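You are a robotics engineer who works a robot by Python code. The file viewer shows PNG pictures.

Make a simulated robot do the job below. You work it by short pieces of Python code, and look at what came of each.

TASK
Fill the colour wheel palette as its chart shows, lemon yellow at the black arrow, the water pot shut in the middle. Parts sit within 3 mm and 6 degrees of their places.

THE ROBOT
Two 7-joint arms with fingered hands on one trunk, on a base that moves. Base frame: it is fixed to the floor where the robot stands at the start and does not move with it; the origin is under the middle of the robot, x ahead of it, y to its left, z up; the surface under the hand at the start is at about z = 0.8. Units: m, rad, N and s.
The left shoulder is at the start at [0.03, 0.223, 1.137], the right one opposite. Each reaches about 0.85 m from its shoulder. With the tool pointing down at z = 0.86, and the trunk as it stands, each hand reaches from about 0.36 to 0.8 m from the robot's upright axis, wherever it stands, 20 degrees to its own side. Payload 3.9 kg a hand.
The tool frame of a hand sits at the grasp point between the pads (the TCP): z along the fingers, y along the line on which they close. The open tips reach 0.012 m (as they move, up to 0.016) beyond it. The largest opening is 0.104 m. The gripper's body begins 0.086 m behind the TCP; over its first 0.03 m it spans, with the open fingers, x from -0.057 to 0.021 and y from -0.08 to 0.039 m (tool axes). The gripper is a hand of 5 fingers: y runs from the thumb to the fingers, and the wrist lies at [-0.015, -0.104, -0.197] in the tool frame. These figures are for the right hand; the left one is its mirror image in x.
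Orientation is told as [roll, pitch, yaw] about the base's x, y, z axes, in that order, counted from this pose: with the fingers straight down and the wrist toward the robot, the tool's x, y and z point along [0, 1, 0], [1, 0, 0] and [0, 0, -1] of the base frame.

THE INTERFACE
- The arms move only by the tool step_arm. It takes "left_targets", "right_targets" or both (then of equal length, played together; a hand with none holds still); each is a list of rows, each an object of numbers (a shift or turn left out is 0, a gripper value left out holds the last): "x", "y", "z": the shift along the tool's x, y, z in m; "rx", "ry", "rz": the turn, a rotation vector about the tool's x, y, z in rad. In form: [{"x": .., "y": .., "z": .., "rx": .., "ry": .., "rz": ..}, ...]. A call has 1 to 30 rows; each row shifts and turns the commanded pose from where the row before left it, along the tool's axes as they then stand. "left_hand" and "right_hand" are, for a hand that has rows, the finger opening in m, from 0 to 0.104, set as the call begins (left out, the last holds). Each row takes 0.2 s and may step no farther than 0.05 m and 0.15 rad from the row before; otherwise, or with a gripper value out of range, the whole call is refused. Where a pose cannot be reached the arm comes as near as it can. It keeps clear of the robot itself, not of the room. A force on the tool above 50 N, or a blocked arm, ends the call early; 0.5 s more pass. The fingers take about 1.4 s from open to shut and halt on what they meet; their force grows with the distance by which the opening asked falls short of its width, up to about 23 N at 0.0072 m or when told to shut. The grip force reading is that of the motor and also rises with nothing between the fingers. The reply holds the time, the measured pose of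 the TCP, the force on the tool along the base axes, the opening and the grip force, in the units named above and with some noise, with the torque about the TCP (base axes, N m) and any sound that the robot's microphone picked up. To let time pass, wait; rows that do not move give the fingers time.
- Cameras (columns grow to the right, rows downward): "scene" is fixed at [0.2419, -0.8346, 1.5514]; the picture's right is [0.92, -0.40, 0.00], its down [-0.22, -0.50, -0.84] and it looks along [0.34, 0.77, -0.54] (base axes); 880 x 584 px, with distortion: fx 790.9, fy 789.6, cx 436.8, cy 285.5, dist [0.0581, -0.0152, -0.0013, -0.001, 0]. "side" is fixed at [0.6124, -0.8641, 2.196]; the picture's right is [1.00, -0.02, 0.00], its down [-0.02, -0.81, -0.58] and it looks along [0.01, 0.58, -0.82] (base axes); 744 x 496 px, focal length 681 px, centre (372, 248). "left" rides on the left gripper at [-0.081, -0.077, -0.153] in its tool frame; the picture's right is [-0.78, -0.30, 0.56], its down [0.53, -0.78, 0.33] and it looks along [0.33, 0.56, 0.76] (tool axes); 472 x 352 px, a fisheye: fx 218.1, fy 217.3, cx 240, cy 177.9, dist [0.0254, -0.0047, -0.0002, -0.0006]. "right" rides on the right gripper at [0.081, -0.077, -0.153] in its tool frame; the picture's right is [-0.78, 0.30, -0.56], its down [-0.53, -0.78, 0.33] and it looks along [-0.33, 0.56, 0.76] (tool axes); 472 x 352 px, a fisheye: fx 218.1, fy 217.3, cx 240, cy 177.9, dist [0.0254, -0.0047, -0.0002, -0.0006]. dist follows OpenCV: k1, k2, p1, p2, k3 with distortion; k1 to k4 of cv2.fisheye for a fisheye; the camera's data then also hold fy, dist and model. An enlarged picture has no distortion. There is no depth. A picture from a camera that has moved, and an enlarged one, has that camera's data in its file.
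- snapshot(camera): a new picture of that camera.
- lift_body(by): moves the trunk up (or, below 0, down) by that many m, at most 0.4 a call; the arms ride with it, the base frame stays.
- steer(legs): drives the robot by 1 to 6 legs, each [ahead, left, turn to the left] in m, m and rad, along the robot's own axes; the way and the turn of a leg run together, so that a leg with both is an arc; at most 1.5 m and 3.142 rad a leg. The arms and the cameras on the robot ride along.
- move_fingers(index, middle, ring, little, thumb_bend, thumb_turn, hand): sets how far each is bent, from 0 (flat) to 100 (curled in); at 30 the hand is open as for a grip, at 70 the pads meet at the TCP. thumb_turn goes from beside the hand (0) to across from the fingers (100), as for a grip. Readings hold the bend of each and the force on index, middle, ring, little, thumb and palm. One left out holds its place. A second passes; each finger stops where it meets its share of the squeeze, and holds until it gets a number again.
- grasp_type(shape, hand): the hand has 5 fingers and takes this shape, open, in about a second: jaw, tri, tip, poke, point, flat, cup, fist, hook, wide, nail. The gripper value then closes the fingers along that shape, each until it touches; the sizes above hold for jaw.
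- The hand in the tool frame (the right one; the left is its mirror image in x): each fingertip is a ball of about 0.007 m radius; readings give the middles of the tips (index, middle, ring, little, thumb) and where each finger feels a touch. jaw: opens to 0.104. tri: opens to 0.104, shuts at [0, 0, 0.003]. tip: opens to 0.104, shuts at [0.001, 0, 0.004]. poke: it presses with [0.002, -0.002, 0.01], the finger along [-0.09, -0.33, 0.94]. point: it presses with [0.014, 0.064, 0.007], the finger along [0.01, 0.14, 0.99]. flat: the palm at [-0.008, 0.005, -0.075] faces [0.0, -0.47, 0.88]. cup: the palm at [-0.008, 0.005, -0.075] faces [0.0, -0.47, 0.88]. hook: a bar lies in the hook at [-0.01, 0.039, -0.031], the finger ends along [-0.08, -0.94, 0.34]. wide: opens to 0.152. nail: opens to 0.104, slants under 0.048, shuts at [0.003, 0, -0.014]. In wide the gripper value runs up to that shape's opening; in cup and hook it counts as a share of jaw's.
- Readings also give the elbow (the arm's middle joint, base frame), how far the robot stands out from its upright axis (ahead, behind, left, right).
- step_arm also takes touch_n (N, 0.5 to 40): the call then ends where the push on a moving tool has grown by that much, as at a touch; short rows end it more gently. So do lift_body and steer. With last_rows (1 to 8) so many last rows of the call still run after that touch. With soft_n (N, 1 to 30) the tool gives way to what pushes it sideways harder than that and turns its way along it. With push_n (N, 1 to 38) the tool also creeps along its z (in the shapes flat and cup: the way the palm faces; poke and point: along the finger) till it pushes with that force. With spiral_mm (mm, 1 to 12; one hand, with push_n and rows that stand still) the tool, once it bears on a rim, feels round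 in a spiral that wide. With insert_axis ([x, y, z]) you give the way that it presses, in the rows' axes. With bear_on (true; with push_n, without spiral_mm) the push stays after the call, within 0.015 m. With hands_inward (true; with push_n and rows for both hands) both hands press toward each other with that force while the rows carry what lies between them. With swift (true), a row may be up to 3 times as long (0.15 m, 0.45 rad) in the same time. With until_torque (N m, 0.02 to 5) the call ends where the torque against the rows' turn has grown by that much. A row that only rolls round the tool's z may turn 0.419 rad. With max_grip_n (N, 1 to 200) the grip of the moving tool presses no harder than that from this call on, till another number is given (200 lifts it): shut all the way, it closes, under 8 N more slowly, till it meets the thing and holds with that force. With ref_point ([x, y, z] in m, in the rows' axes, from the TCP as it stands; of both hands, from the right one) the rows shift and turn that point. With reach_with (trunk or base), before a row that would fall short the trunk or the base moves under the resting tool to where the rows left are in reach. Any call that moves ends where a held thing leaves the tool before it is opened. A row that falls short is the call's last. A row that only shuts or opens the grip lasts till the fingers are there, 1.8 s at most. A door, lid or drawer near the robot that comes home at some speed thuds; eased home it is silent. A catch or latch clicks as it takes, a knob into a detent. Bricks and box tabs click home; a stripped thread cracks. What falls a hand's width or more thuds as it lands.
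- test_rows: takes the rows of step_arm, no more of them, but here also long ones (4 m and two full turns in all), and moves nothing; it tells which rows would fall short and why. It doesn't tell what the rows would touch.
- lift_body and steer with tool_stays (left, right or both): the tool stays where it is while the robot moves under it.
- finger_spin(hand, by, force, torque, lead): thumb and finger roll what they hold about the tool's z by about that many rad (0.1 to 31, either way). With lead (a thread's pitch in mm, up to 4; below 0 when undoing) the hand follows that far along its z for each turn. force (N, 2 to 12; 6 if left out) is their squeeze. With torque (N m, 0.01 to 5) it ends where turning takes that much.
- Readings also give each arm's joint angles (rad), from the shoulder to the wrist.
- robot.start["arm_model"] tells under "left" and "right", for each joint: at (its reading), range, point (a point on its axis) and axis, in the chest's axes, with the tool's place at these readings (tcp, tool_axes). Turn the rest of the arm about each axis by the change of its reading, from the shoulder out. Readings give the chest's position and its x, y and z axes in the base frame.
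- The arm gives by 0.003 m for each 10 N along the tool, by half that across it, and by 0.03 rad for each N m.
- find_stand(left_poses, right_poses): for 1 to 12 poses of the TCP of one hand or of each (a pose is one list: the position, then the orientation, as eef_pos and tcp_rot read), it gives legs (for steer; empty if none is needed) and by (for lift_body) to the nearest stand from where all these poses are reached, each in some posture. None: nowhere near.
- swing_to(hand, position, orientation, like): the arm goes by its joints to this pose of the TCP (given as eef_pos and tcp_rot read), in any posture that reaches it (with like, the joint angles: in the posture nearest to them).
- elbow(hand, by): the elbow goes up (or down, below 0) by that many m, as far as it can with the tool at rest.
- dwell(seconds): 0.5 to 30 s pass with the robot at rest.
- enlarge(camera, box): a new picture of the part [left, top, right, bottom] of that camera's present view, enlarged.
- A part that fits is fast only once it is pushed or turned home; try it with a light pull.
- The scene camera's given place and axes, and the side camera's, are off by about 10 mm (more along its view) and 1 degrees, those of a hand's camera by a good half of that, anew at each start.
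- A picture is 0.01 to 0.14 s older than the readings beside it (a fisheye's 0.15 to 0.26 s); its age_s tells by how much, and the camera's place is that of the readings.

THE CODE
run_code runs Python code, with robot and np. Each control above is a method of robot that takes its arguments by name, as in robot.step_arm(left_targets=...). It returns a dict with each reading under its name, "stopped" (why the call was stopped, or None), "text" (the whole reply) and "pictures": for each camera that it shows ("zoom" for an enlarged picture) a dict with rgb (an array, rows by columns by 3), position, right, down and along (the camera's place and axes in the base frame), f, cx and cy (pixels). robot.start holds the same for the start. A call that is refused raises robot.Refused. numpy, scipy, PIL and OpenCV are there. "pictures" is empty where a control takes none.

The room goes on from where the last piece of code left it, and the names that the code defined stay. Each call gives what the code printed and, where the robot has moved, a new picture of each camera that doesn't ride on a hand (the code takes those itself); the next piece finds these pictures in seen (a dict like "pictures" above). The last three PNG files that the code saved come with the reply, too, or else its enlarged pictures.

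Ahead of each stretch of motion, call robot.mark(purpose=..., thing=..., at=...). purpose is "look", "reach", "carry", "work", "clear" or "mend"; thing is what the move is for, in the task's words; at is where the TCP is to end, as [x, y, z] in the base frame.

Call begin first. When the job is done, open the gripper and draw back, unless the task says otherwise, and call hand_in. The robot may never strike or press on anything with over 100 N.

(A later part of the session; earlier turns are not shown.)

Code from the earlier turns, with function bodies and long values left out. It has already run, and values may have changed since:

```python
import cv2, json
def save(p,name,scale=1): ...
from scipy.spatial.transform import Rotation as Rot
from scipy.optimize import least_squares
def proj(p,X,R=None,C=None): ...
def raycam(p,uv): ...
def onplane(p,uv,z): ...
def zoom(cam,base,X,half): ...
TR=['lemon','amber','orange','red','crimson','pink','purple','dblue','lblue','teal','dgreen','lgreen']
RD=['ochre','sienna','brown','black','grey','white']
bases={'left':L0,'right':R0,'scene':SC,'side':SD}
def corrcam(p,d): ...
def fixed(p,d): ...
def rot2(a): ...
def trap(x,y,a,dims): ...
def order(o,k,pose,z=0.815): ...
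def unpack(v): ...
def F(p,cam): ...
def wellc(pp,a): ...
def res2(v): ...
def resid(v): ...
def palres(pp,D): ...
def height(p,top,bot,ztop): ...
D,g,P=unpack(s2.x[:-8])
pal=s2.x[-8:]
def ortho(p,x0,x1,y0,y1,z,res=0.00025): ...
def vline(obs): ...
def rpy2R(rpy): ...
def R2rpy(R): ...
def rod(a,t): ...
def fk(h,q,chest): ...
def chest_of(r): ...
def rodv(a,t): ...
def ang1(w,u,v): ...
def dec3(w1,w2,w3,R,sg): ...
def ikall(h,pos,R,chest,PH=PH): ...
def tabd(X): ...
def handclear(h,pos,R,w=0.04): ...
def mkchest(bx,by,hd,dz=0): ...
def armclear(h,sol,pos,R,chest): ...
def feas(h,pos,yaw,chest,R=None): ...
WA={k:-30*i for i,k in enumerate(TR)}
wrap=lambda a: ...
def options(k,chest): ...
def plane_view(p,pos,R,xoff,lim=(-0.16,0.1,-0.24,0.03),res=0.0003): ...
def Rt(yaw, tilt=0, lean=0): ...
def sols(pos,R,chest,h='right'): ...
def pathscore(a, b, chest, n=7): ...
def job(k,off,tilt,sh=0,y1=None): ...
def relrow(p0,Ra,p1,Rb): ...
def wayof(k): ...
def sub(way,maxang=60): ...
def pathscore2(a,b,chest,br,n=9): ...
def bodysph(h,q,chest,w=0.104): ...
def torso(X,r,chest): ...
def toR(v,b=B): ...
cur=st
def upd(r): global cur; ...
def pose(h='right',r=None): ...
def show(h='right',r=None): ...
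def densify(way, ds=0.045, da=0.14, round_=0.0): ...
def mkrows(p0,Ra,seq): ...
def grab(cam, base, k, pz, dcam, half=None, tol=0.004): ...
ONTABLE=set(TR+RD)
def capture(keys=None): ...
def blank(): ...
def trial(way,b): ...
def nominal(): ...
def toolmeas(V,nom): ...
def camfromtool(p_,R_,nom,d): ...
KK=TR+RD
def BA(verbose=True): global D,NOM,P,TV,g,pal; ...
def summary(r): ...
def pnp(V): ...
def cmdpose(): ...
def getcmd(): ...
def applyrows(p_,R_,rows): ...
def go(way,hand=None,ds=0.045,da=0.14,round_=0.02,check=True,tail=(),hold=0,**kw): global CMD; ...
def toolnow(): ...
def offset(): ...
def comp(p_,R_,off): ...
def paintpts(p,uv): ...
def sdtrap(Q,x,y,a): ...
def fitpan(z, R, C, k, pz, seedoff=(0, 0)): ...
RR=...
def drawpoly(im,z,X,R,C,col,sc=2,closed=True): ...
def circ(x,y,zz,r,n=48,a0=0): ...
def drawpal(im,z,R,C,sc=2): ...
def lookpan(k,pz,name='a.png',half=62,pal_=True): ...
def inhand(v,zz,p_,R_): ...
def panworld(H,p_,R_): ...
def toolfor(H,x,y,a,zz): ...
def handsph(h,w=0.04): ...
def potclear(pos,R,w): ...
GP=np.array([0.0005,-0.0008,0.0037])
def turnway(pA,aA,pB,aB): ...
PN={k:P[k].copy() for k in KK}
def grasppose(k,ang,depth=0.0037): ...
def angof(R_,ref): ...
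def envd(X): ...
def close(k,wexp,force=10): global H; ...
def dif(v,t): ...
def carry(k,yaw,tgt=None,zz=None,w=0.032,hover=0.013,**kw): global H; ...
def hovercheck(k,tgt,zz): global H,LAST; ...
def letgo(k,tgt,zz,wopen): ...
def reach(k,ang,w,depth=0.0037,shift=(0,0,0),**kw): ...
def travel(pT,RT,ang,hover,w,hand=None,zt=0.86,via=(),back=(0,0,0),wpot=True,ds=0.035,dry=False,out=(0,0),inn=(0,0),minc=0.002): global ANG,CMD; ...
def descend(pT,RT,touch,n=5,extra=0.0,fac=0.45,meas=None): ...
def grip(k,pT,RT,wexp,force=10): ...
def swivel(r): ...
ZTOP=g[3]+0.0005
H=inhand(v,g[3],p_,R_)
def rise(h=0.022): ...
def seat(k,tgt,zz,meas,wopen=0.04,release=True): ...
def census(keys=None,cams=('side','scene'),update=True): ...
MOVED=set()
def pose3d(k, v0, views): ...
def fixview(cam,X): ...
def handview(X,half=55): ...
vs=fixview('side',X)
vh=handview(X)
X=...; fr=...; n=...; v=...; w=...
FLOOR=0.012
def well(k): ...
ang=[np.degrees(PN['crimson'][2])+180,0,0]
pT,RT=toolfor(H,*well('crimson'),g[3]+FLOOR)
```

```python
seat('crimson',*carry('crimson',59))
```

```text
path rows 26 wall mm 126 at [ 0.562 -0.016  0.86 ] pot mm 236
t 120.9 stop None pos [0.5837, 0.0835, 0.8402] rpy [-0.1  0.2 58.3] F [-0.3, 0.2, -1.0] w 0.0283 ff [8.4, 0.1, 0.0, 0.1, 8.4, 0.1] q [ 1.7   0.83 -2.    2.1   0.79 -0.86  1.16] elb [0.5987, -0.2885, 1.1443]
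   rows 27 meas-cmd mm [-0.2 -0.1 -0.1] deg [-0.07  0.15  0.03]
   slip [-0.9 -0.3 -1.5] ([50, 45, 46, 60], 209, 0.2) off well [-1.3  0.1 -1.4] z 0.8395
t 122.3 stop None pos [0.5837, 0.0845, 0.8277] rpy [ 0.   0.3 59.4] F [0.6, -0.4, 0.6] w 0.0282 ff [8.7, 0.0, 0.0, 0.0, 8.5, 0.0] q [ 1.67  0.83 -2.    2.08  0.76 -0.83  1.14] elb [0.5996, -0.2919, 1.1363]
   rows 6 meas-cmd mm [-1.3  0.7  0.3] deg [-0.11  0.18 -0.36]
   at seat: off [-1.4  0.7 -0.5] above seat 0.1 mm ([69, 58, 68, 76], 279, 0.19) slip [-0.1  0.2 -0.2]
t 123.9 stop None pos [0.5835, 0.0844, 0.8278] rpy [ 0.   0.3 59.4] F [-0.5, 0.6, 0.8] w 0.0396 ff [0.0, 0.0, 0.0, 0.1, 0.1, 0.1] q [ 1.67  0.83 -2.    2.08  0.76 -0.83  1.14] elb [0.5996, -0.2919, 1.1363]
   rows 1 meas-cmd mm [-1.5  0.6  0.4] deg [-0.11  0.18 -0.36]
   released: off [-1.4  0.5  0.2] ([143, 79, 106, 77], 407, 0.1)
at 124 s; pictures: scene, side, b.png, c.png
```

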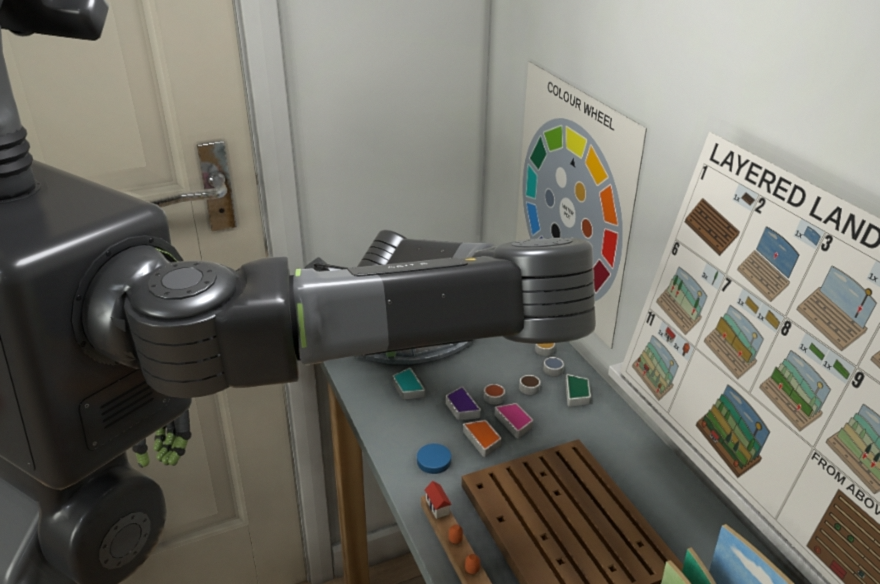

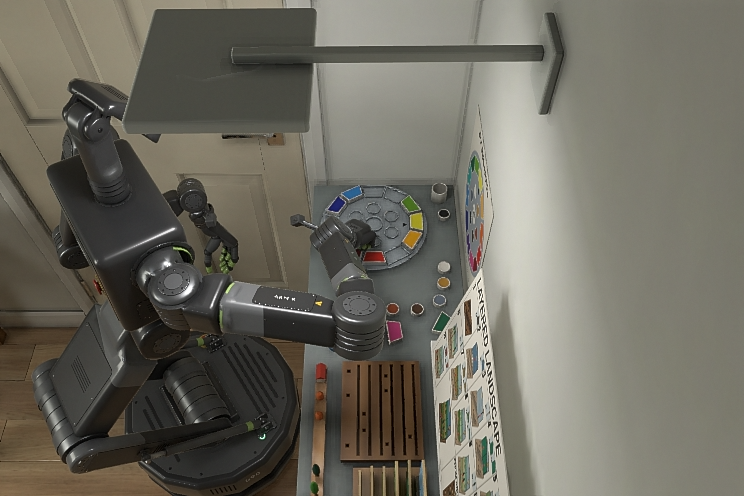

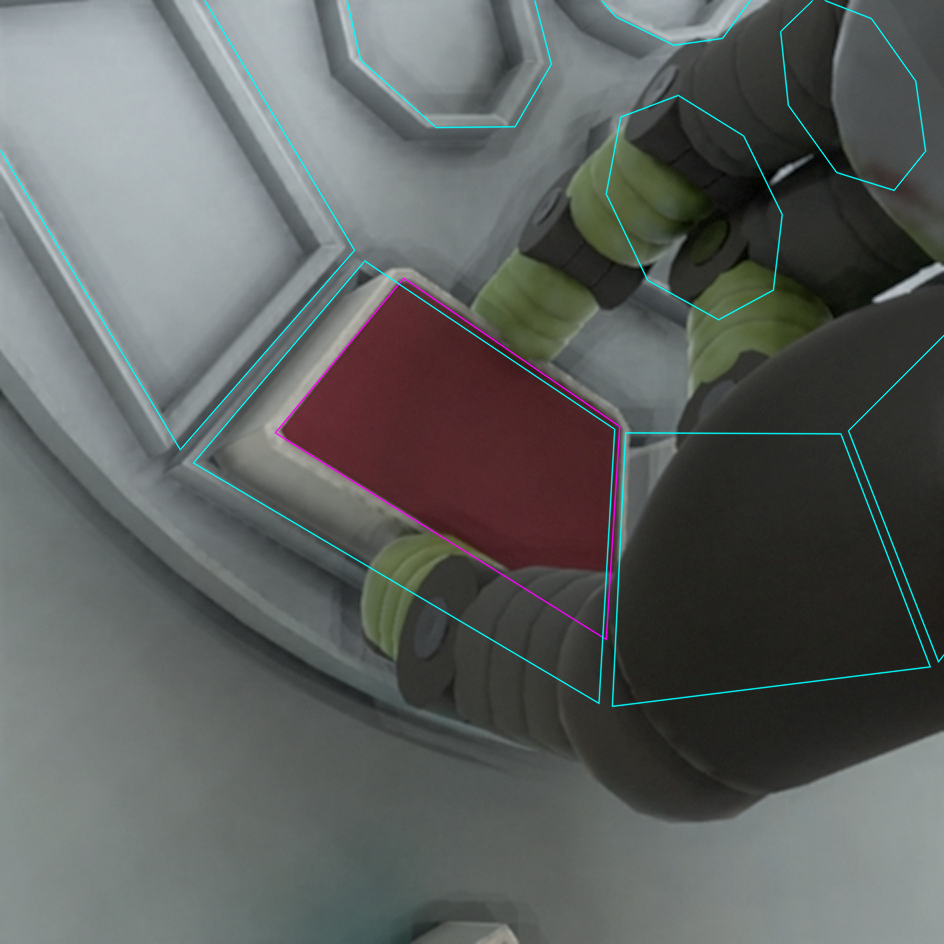

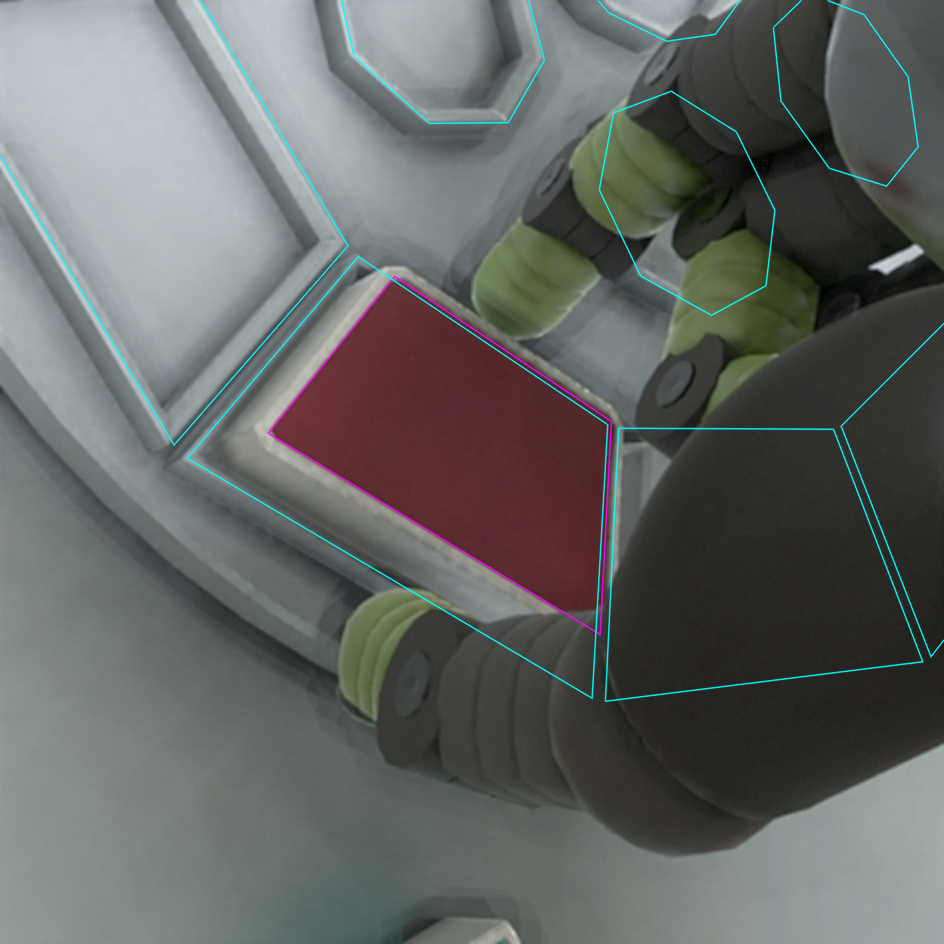

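```python
def panclear(pos,R,w,skip=(),extra=None):
    t=w/2+0.007; S=[]
    for a in np.linspace(0,1,5):
        S.append((0.0005+0.0035*a,t+0.0085*a,0.0037-0.0147*a,0.0085)); S.append((0,-t-0.0015-0.009*a,0.003-0.021*a,0.0092))
    S=np.vstack([S,handsph('right',w)[[2,5,7,9,10,11]]]); X=S[:,:3]@R.T+pos; best=(9,None)
    for k in KK:
        if k in skip: continue
        top=ZTOP if k in ONTABLE else ZTOP+FLOOR
        d=(sdtrap(X[:,:2],*PN[k][:3])[0]-0.0015) if k in TR else np.linalg.norm(X[:,:2]-PN[k][:2],axis=1)-0.015
        c=(np.hypot(np.maximum(d,0),np.maximum(X[:,2]-top,0))-S[:,3]).min()
        if c<best[0]: best=(c,k)
    if 'pal' not in skip:
        d=np.linalg.norm(X[:,:2]-pal[:2],axis=1)-0.136; c=(np.hypot(np.maximum(d,0),np.maximum(X[:,2]-0.8135,0))-S[:,3]).min()
        if c<best[0] and pos[2]<0.82: best=(c,'palette')
    return round(best[0]*1000,1),best[1]
ang=[wrap(np.degrees(PN['pink'][2])+180),0,0]; pT,RT=grasppose('pink',ang); print(panclear(pT,RT,0.04,['pink']))
pT,RT=reach('pink',ang,0.04,shift=(0,0.0007,0))
grip('pink',pT,RT,0.0285)
seat('pink',*carry('pink',29))
```

```text
(np.float64(2.6), 'orange')
   fixed cameras: {'pink': array([ 0. , -0. ,  0.1])}
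   path rows 10 wall mm 51 at [ 0.681 -0.13   0.844] pot mm 234
t 126.2 stop None pos [0.6804, -0.1306, 0.8373] rpy [-0.1 -0.1  5.3] F [-0.1, -0.6, 0.4] w 0.0396 ff [0.1, 0.0, 0.0, 0.0, 0.1, 0.0] q [ 1.75  1.34 -2.07  2.2   0.66 -1.19  1.62] elb [0.5257, -0.4344, 1.1382]
   rows 11 meas-cmd mm [-0.6 -0.8  0.7] deg [-0.1  -0.12 -0.24]
   from hover: pan off its mapped place [-0.8  1.   0.3] ([84, 67, 89, 64], 304, 0.12)
t 127.8 stop None pos [0.681, -0.1299, 0.8155] rpy [ 0.  -0.1  5.7] F [0.5, -0.3, 1.4] w 0.0396 ff [0.1, 0.0, 0.1, 0.1, 0.0, 0.1] q [ 1.69  1.31 -2.08  2.17  0.6  -1.15  1.66] elb [0.5319, -0.4292, 1.1328]
   rows 6 meas-cmd mm [-0.1 -0.6  0.8] deg [-0.04 -0.16 -0.  ]
   grasp err (tool mm) [-0.8 -0.5  0.1]
t 129.1 stop None pos [0.681, -0.13, 0.8155] rpy [ 0.  -0.1  5.7] F [0.0, -0.3, -0.1] w 0.0276 ff [9.1, 0.0, 0.1, 0.1, 9.1, 0.1] q [ 1.69  1.31 -2.08  2.17  0.6  -1.15  1.66] elb [0.5319, -0.4292, 1.1328]
   rows 1 meas-cmd mm [-0.1 -0.7  0.8] deg [-0.04 -0.16 -0.  ]
   pan moved [0.  0.1 1.5] ([64, 37, 72, 79], 279, 0.22) in hand [ 1.5 -0.9  0.4] touch [[-0.0008, 0.0146, 0.0044], None, None, None, [0.0007, -0.0171, 0.003]]
   path rows 12 wall mm 52 at [ 0.681 -0.129  0.847] pot mm 240
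t 132.0 stop None pos [0.5461, 0.1253, 0.8412] rpy [ 0.  -0.1 27. ] F [0.6, 0.0, 1.1] w 0.0277 ff [9.6, 0.0, 0.1, 0.0, 9.9, 0.1] q [ 1.64  0.52 -1.91  2.09  0.74 -1.41  1.84] elb [0.6078, -0.1848, 1.1281]
   rows 13 meas-cmd mm [-0.7  0.8  0.7] deg [-0.02  0.01 -0.33]
   slip [ 0.2  0.2 -0.7] ([50, 58, 56, 63], 233, 0.16) off well [-0.3  1.3 -1.1] z 0.8414
t 133.8 stop stopped in row 6 (right hand): the force on the tool changed by as much as was asked; the commanded pose now lies on the row's line, as far along as the tool got pos [0.5479, 0.1248, 0.8288] rpy [ 0.1  0.1 28. ] F [-1.3, -0.8, 0.0] w 0.0277 ff [9.7, 0.0, 0.0, 0.1, 9.8, 0.0] q [ 1.61  0.52 -1.94  2.08  0.7  -1.38  1.85] elb [0.603, -0.1835, 1.1236]
   !! ["stopped in row 6 (right hand): the force on the tool changed by as much as was asked; the commanded pose now lies on the row's line, as far along as the tool got"]
   rows 6 meas-cmd mm [ 0.9  1.3 -0. ] deg [ 0.14  0.05 -0.03]
   at seat: off [ 0.6  0.3 -0.1] above seat 0.5 mm ([66, 74, 71, 79], 296, 0.14) slip [-0.1 -0.   0. ]
t 135.3 stop None pos [0.5478, 0.1249, 0.8291] rpy [ 0.1  0.1 28. ] F [-1.3, 0.7, 0.3] w 0.0402 ff [0.1, 0.0, 0.1, 0.0, 0.0, 0.0] q [ 1.61  0.52 -1.94  2.08  0.7  -1.38  1.85] elb [0.603, -0.1835, 1.1236]
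   rows 1 meas-cmd mm [0.8 1.4 0.3] deg [ 0.14  0.05 -0.03]
   released: off [ 0.3  0.1 -0.1] ([137, 88, 108, 79], 412, 0.15)
at 135 s; pictures: scene, side, a.png, b.png, c.png
```

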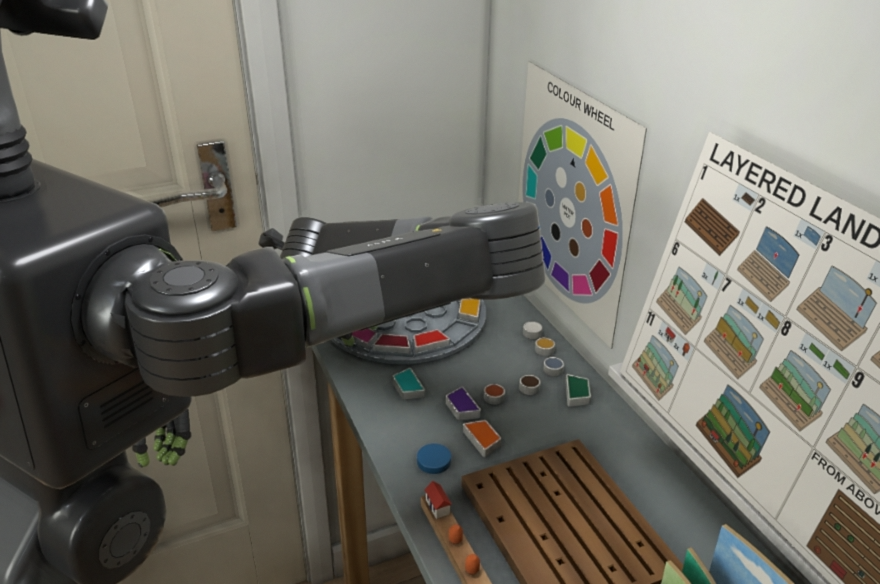

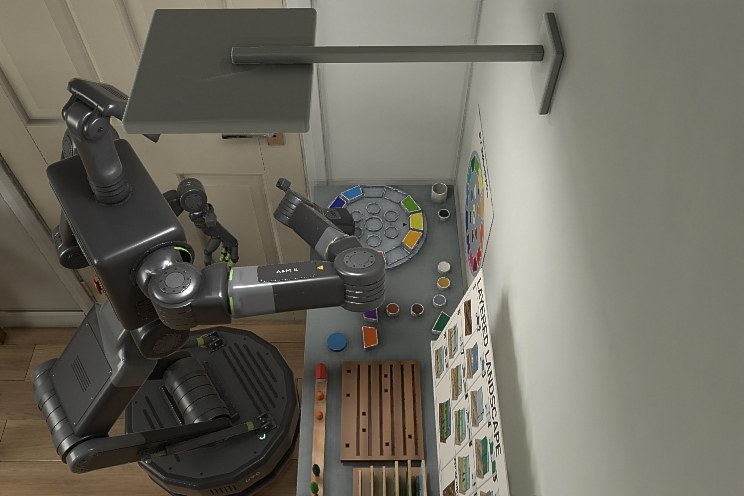

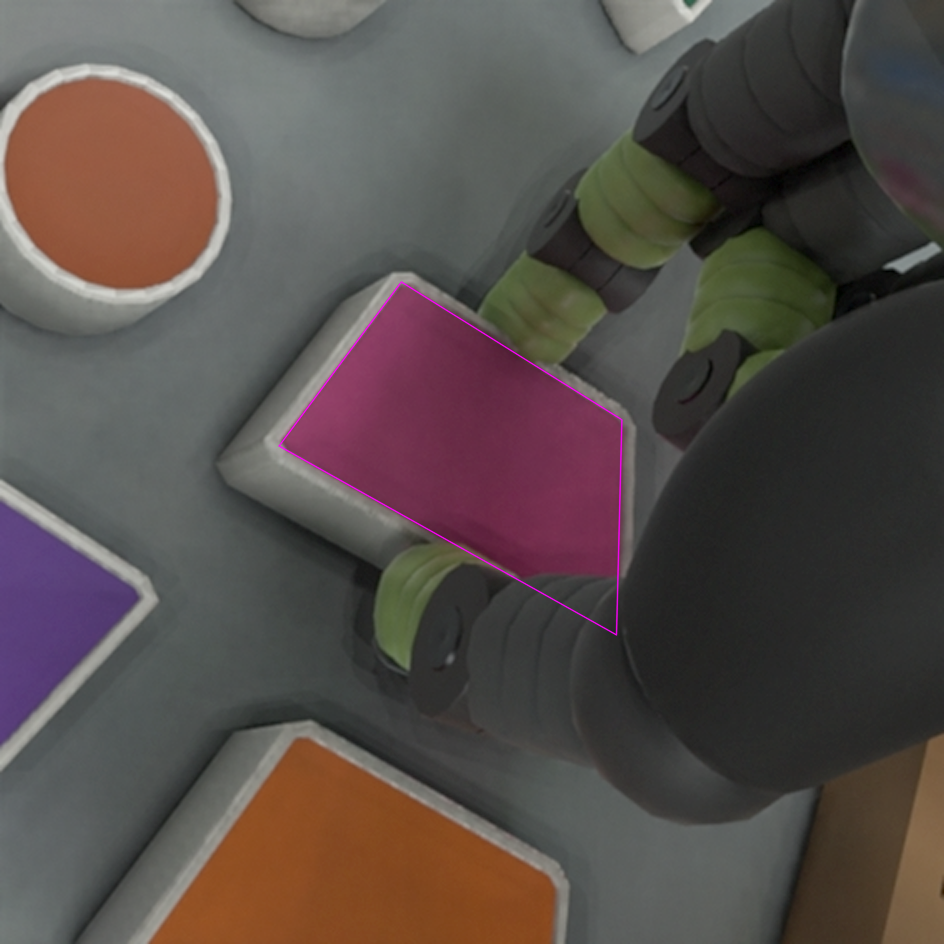

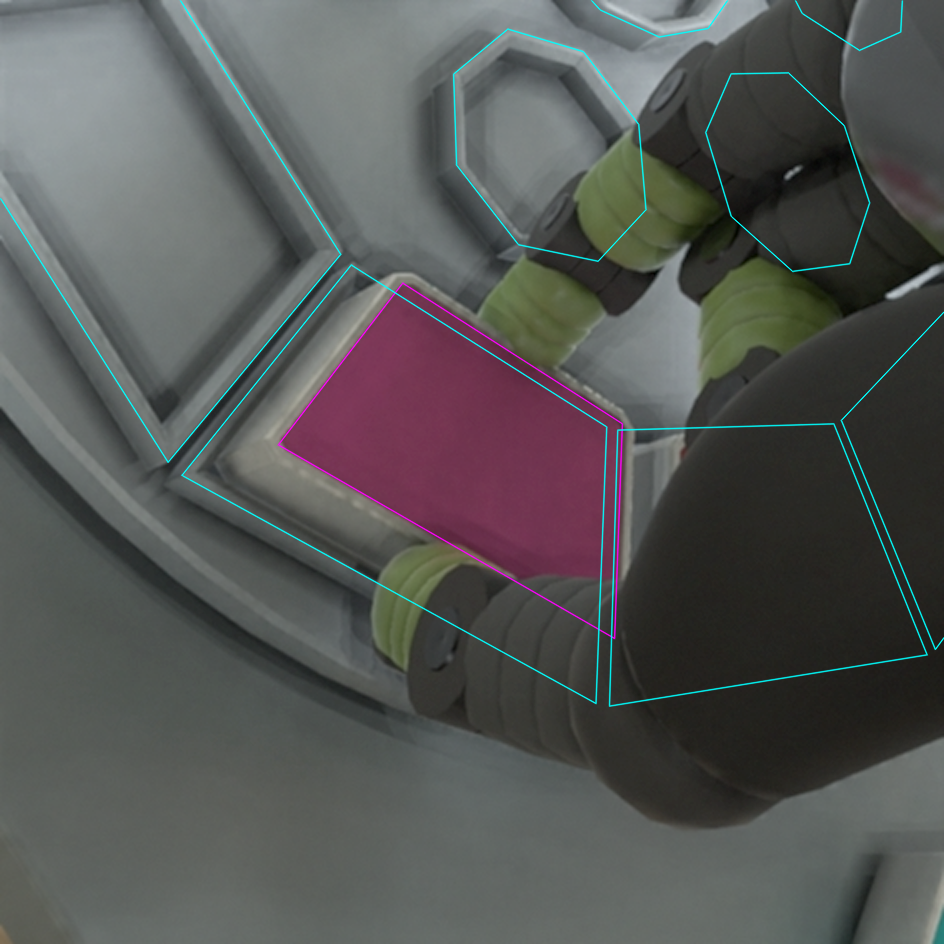

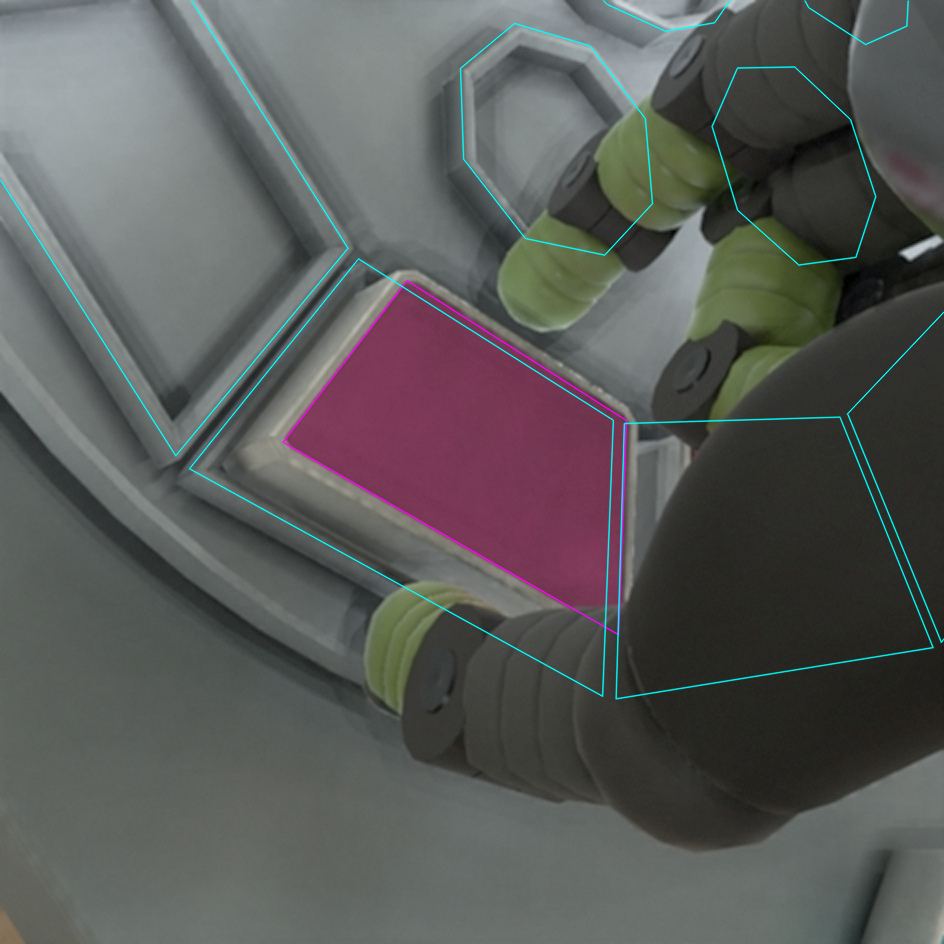

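```python
_save=save; SHOTS={}
def save(p,name,scale=1):
    if name in('a.png','b.png','c.png') and not isinstance(p,dict) and np.asarray(p).shape[:2]==(944,944):
        SHOTS[name]=cv2.resize(np.asarray(p),(472,472),interpolation=cv2.INTER_AREA); _save(np.hstack([SHOTS[n] for n in sorted(SHOTS)]),'m.png')
    else: _save(p,name,scale)
def show(h='right',r=None):
    r=r or cur; print('t',r['time_s'],'STOP' if r['stopped'] else '','pos',r[h+'_eef_pos'],'F',r[h+'_ft_force'],'w',r[h+'_grip_width'],'ff',r[h+'_finger forces'],'elb z',r[h+'_elbow'][2])
ang=[wrap(np.degrees(PN['orange'][2])+180),0,0]; pT,RT=grasppose('orange',ang); print(panclear(pT,RT,0.04,['orange']))
pT,RT=reach('orange',ang,0.04)
grip('orange',pT,RT,0.0285)
seat('orange',*carry('orange',119))
```

```text
(np.float64(23.9), 'purple')
   fixed cameras: {'orange': array([-0. , -0.1, -0. ])}
   path rows 12 wall mm 92 at [ 0.624 -0.143  0.844] pot mm 238
t 138.1  pos [0.624, -0.1437, 0.8366] F [0.1, -0.3, -0.5] w 0.0403 ff [0.1, 0.0, 0.0, 0.0, 0.0, 0.1] elb z 1.1333
   rows 13 meas-cmd mm [-0.  -0.6  0. ] deg [ 0.35 -0.09 -0.14]
   from hover: pan off its mapped place [-0.4  1.3 -0.2] ([85, 69, 88, 63], 306, 0.14)
t 139.7  pos [0.6229, -0.1408, 0.8158] F [-0.1, -0.5, -0.4] w 0.0403 ff [0.1, 0.0, 0.0, 0.0, 0.0, 0.0] elb z 1.1352
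   rows 6 meas-cmd mm [-1.2  1.9  0.6] deg [0.33 0.08 0.27]
   grasp err (tool mm) [ 1.8 -1.4 -0.3]
t 141.0  pos [0.623, -0.1432, 0.8155] F [0.8, -0.5, -0.1] w 0.0291 ff [9.4, 0.0, 0.0, 0.1, 9.4, 0.1] elb z 1.1298
   rows 1 meas-cmd mm [-1.1 -0.5  0.3] deg [0.21 0.07 0.27]
   pan moved [-1.3 -0.8  1.2] ([54, 57, 67, 27], 211, 0.21) in hand [-0.4 -1.2  0.6] touch [[0.0009, 0.0161, 0.0041], None, None, None, [0.0002, -0.016, 0.0029]]
   path rows 18 wall mm 40 at [0.691 0.083 0.841] pot mm 148
t 145.1  pos [0.6925, 0.0842, 0.8399] F [0.1, -0.4, 0.0] w 0.0293 ff [9.3, 0.0, 0.0, 0.1, 9.3, 0.0] elb z 1.116
   rows 19 meas-cmd mm [ 1.2  0.8 -0.8] deg [-0.04 -0.06 -0.11]
   slip [-0.5  0.3 -0.7] ([57, 41, 76, 62], 238, 0.15) off well [ 0.1  1.8 -0.9] z 0.8388
t 147.0 STOP pos [0.6921, 0.0821, 0.8289] F [0.6, 0.9, -0.5] w 0.0294 ff [9.6, 0.0, 0.1, 0.0, 9.3, 0.0] elb z 1.1106
   !! ["stopped in row 6 (right hand): the force on the tool changed by as much as was asked; the commanded pose now lies on the row's line, as far along as the tool got"]
   rows 6 meas-cmd mm [ 1.3 -0.7 -0.2] deg [-0.15 -0.05 -0.01]
   at seat: off [ 0.8 -0.6 -1.2] above seat 1.6 mm ([68, 0, 81, 78], 275, 0.19) slip [ 0.8  0.4 -1. ]
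t 148.5  pos [0.6921, 0.082, 0.8289] F [0.5, -0.4, 0.1] w 0.0403 ff [0.1, 0.0, 0.1, 0.1, 0.0, 0.0] elb z 1.1106
   rows 1 meas-cmd mm [ 1.3 -0.8 -0.2] deg [-0.15 -0.05 -0.01]
   released: off [-0.1 -1.4  0. ] ([135, 28, 106, 77], 347, 0.12)
at 149 s; pictures: scene, side, m.png
```

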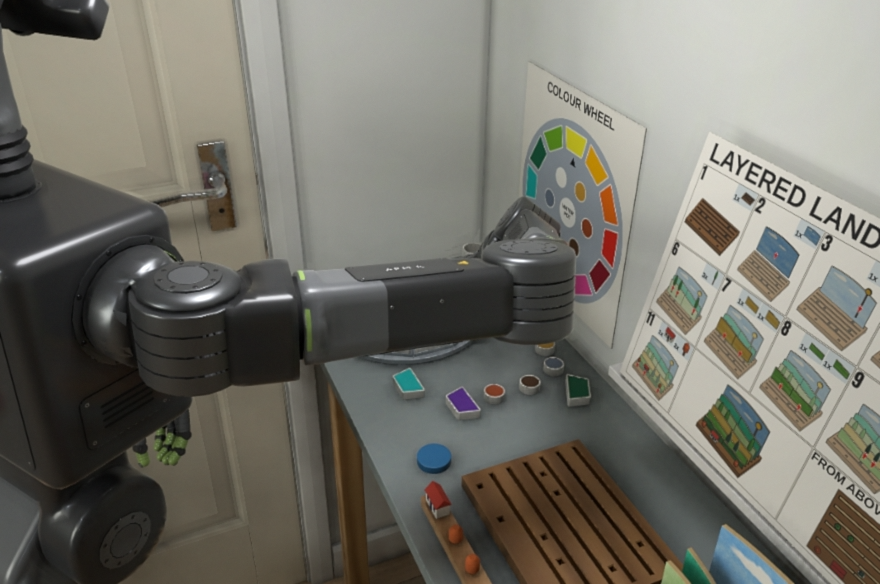

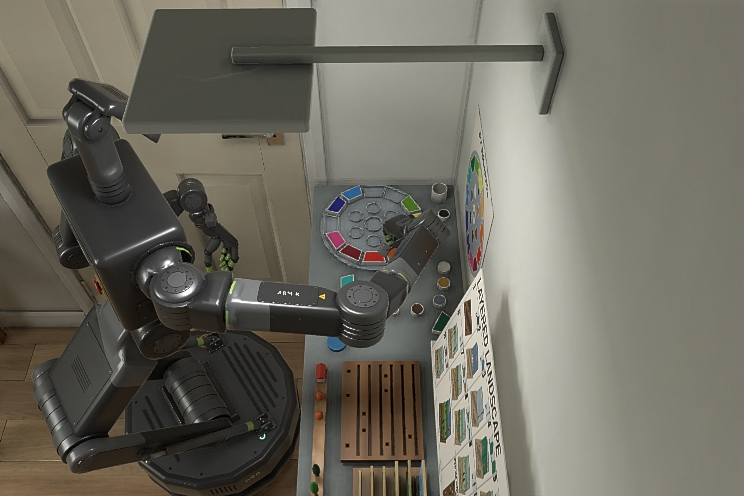

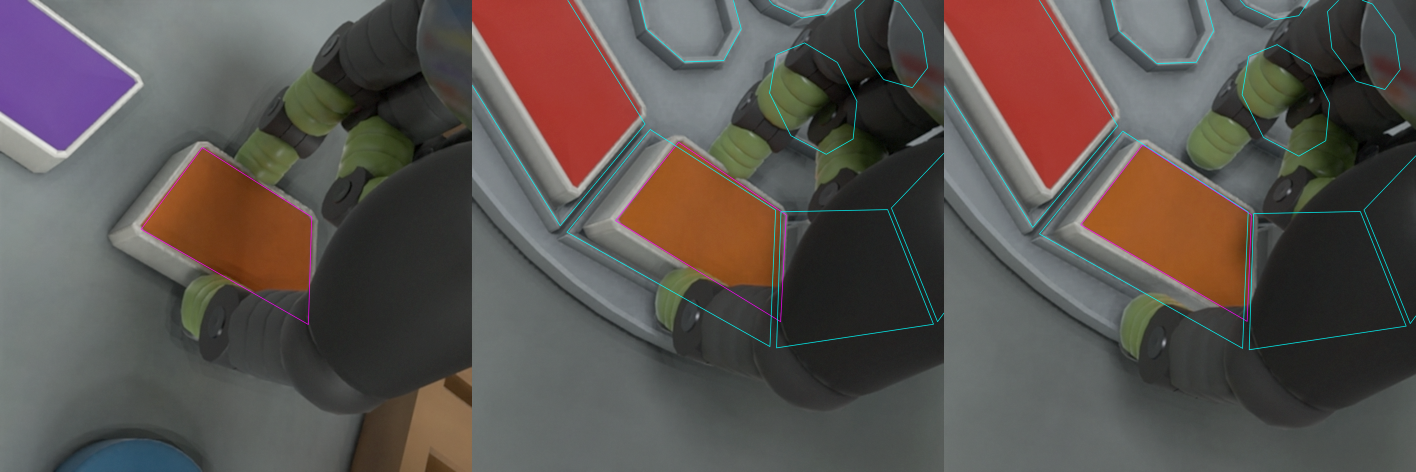

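```python
def scan(k,yaws,tilt=0,lean=0,w=0.039):
    for y in yaws:
        pT,RT=grasppose(k,[y,tilt,lean]); pw=np.r_[well(k)[:2],ZTOP+FLOOR-0.0037]-RT@GP
        print(k,y,'pick',panclear(pT,RT,w,[k]),'wall %.0f pot %.0f'%(1000*handclear('right',pT,RT,w),1000*potclear(pT,RT,w)),'| place',panclear(pw,RT,w,[k,'pal']),'wall %.0f'%(1000*handclear('right',pw,RT,w)))
scan('sienna',(105,120,135,150,165))
ang=[125,0,0]
pT,RT=reach('sienna',ang,0.04)
grip('sienna',pT,RT,0.027)
a_=carry('sienna',150)
```

```text
sienna 105 pick (np.float64(-0.4), 'lemon') wall 21 pot 293 | place (np.float64(2.9), 'red') wall 112
sienna 120 pick (np.float64(6.4), 'lemon') wall 28 pot 287 | place (np.float64(6.1), 'red') wall 89
sienna 135 pick (np.float64(5.6), 'purple') wall 29 pot 286 | place (np.float64(10.8), 'orange') wall 71
sienna 150 pick (np.float64(1.6), 'purple') wall 16 pot 288 | place (np.float64(14.0), 'orange') wall 58
sienna 165 pick (np.float64(-1.0), 'purple') wall 10 pot 294 | place (np.float64(19.1), 'orange') wall 52
   fixed cameras: {'sienna': array([0.1, 0. , 0. ])}
   path rows 8 wall mm 39 at [0.691 0.081 0.838] pot mm 149
t 150.5  pos [0.6772, -0.072, 0.8359] F [0.1, 0.6, 0.0] w 0.0404 ff [0.0, 0.0, 0.1, 0.1, 0.0, 0.1] elb z 1.1235
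   rows 9 meas-cmd mm [-0.3 -1.7 -0.7] deg [-0.35 -0.1  -0.15]
   from hover: pan off its mapped place [ 0.3 -2.   0. ] (200, 200, 0.15)
t 152.1  pos [0.6775, -0.0698, 0.816] F [0.0, -0.3, -0.4] w 0.0404 ff [0.0, 0.1, 0.0, 0.0, 0.0, 0.0] elb z 1.1133
   rows 6 meas-cmd mm [-0.4 -0.1  0.3] deg [-0.35 -0.15  0.05]
   grasp err (tool mm) [-0.7  0.3  0.4]
t 153.6  pos [0.6774, -0.0698, 0.816] F [0.1, 0.2, 0.1] w 0.0261 ff [9.6, 0.1, 0.0, 0.0, 9.6, 0.0] elb z 1.1133
   rows 1 meas-cmd mm [-0.5 -0.1  0.3] deg [-0.35 -0.15  0.05]
   pan moved [-0.1 -0.8  0. ] (233, 233, 0.15) in hand [ 1.6 -1.8  0. ] touch [[0.0006, 0.014, 0.0043], None, None, None, [0.0013, -0.0151, 0.0025]]
   path rows 10 wall mm 39 at [ 0.678 -0.07   0.825] pot mm 168
t 156.3  pos [0.6394, 0.1267, 0.8411] F [0.2, 0.3, 0.0] w 0.0261 ff [9.5, 0.1, 0.0, 0.0, 9.5, 0.0] elb z 1.108
   rows 11 meas-cmd mm [ 1. -1.  1.] deg [-0.22 -0.01  0.17]
   slip [-0.2  0.4  0. ] (180, 180, 0.15) off well [ 0.9 -0.7  0.2] z 0.841
at 156 s; pictures: scene, side, m.png
```

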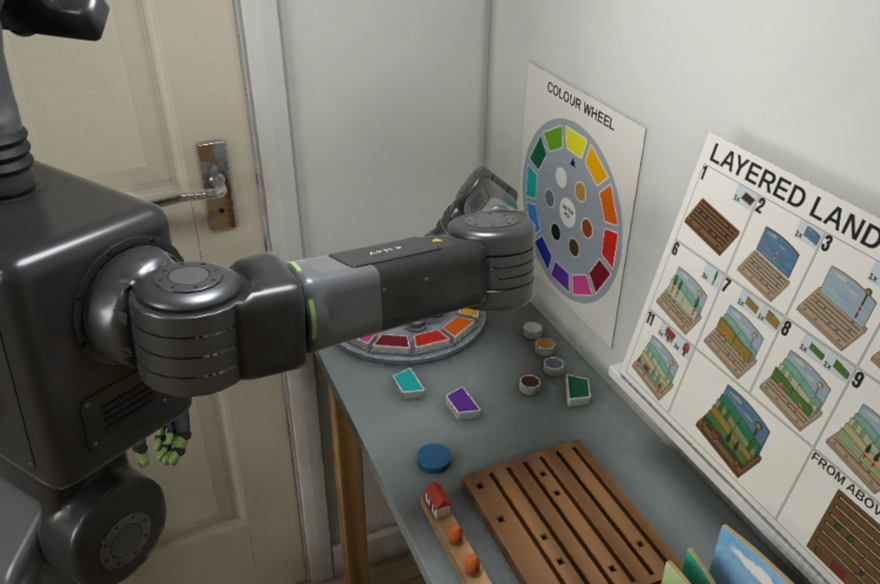

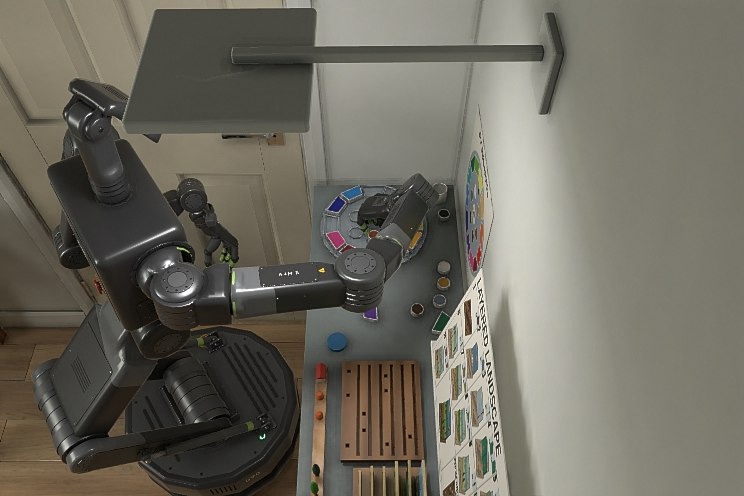

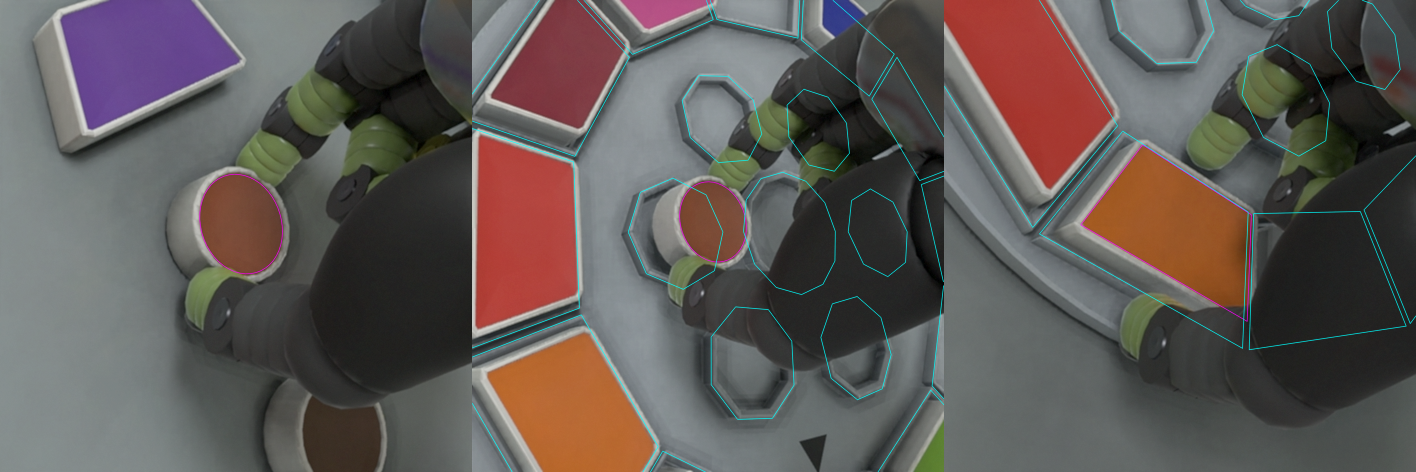

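```python
PN['lemon']=well('lemon')
H['t']=H['t']+[-0.0002,0.0004,0]
seat('sienna',*a_)
ang=[np.degrees(PN['purple'][2])+180,0,0]; pT,RT=grasppose('purple',ang); print(panclear(pT,RT,0.04,['purple']))
pT,RT=reach('purple',ang,0.04)
grip('purple',pT,RT,0.0285)
```

```text
t 158.3 STOP pos [0.6388, 0.1271, 0.8283] F [0.0, 0.3, 0.5] w 0.026 ff [10.6, 0.0, 0.0, 0.0, 9.6, 0.1] elb z 1.1008
   !! ["stopped in row 6 (right hand): the force on the tool changed by as much as was asked; the commanded pose now lies on the row's line, as far along as the tool got"]
   rows 6 meas-cmd mm [1.1 0.1 1.6] deg [-0.17  0.1  -0.07]
   at seat: off [-0.2 -0.1  0.2] above seat 0.9 mm (229, 229, 0.16) slip [ 0.2 -0.4  0. ]
t 159.8  pos [0.639, 0.1271, 0.8282] F [-0.1, -0.6, -0.3] w 0.0407 ff [0.0, 0.0, 0.1, 0.0, 0.1, 0.0] elb z 1.1009
   rows 1 meas-cmd mm [1.3 0.1 1.5] deg [-0.07  0.04 -0.07]
   released: off [-0.2  0.6  0. ] (258, 258, 0.2)
(np.float64(27.2), 'teal')
   fixed cameras: {'purple': array([ 0. ,  0.1, -0. ])}
   path rows 9 wall mm 58 at [0.633 0.057 0.86 ] pot mm 169
t 162.3  pos [0.6248, -0.0736, 0.8378] F [0.2, 0.5, -0.4] w 0.0408 ff [0.0, 0.0, 0.0, 0.1, 0.0, 0.0] elb z 1.1173
   rows 10 meas-cmd mm [ 0.9 -1.5  1.2] deg [ 0.06 -0.06 -0.01]
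   from hover: pan off its mapped place [ 0.7 -0.  -0.3] ([75, 57, 86, 63], 304, 0.14)
t 163.8  pos [0.6235, -0.0716, 0.8162] F [-0.6, 0.0, -0.7] w 0.0408 ff [0.1, 0.0, 0.0, 0.1, 0.1, 0.1] elb z 1.1082
   rows 6 meas-cmd mm [-0.4 -0.3  1.8] deg [ 0.05 -0.1  -0.07]
   grasp err (tool mm) [-0.5  1.  -0.2]
t 165.3  pos [0.6239, -0.0716, 0.816] F [-0.4, 0.2, 0.1] w 0.0267 ff [8.9, 0.0, 0.0, 0.0, 9.0, 0.1] elb z 1.1082
   rows 1 meas-cmd mm [-0.  -0.3  1.6] deg [ 0.05 -0.1  -0.07]
   pan moved [-0.8  0.1  0.9] ([64, 62, 78, 45], 253, 0.19) in hand [ 0.9 -0.6  0.5] touch [[0.001, 0.0148, 0.0038], None, None, None, [0.0001, -0.0174, 0.0024]]
at 165 s; pictures: scene, side, m.png
```

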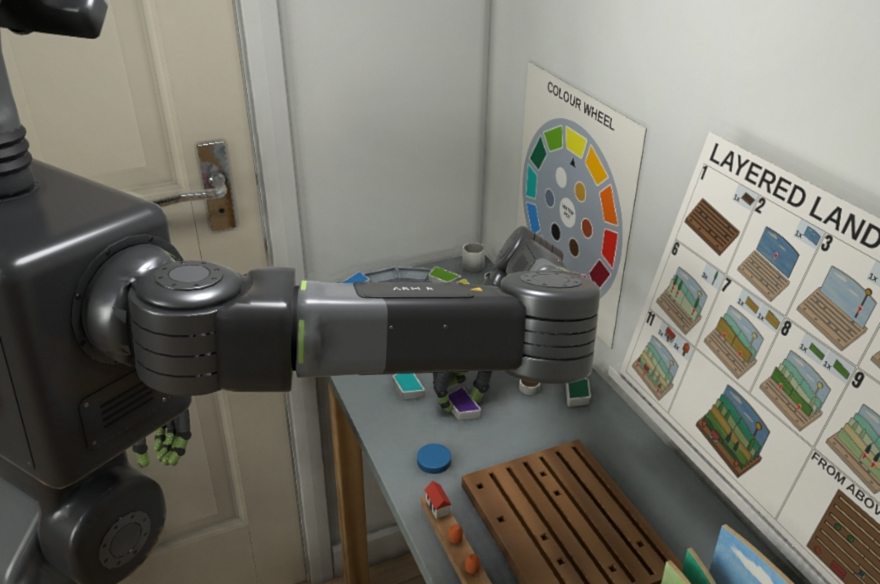

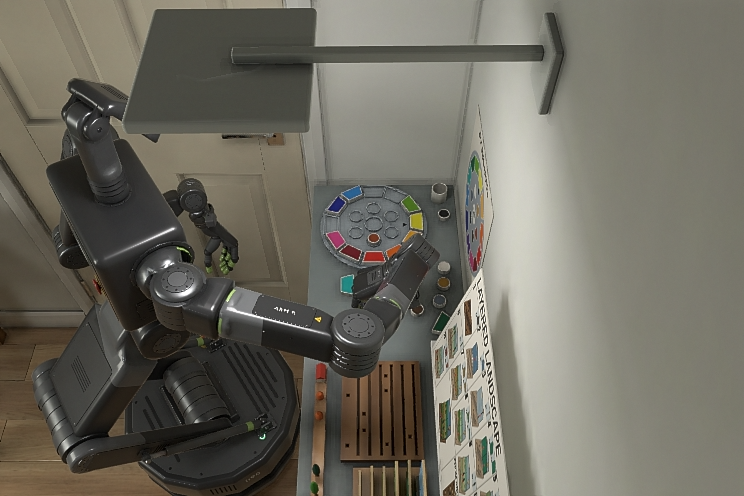

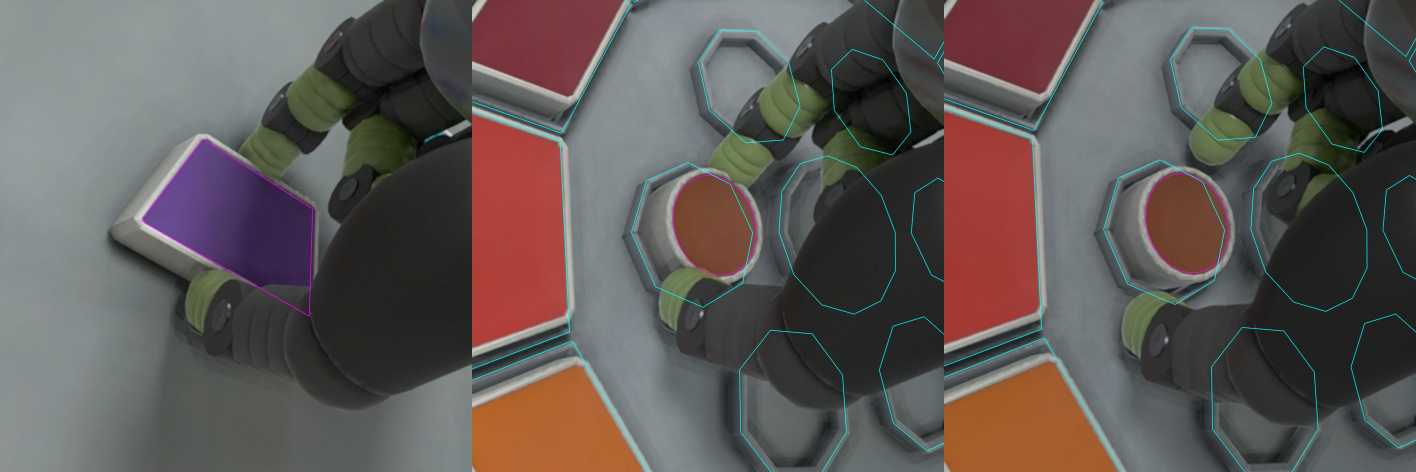

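```python
seat('purple',*carry('purple',-1,minc=0.012))
```

```text
path rows 26 wall mm 16 at [0.533 0.179 0.848] pot mm 232
t 171.4  pos [0.532, 0.1795, 0.8412] F [-0.6, 0.9, -0.3] w 0.0258 ff [8.9, 0.0, 0.0, 0.1, 8.9, 0.0] elb z 1.0831
   rows 27 meas-cmd mm [-0.7  0.5  0.6] deg [-0.07  0.11  0.16]
   slip [-0.4  0.5 -1.4] ([50, 52, 58, 62], 224, 0.14) off well [-1.3  0.8 -1.3] z 0.8403
t 172.8  pos [0.5343, 0.1785, 0.8278] F [-1.2, 0.8, 1.8] w 0.0254 ff [8.6, 0.0, 0.0, 0.1, 9.8, 0.1] elb z 1.0737
   rows 6 meas-cmd mm [0.8 0.1 0.7] deg [-0.04  0.06 -0.18]
   at seat: off [ 0.2  0.2 -0.1] above seat -0.3 mm ([67, 66, 79, 78], 293, 0.11) slip [-0.5  0.1  0.2]
t 174.4  pos [0.5337, 0.1788, 0.8277] F [-0.1, -0.3, -0.3] w 0.0391 ff [0.0, 0.0, 0.1, 0.1, 0.0, 0.0] elb z 1.0737
   rows 1 meas-cmd mm [0.2 0.4 0.6] deg [-0.04  0.17 -0.18]
   released: off [ 0.3 -0.3 -0. ] ([130, 74, 107, 79], 391, 0.1)
at 174 s; pictures: scene, side, m.png
```

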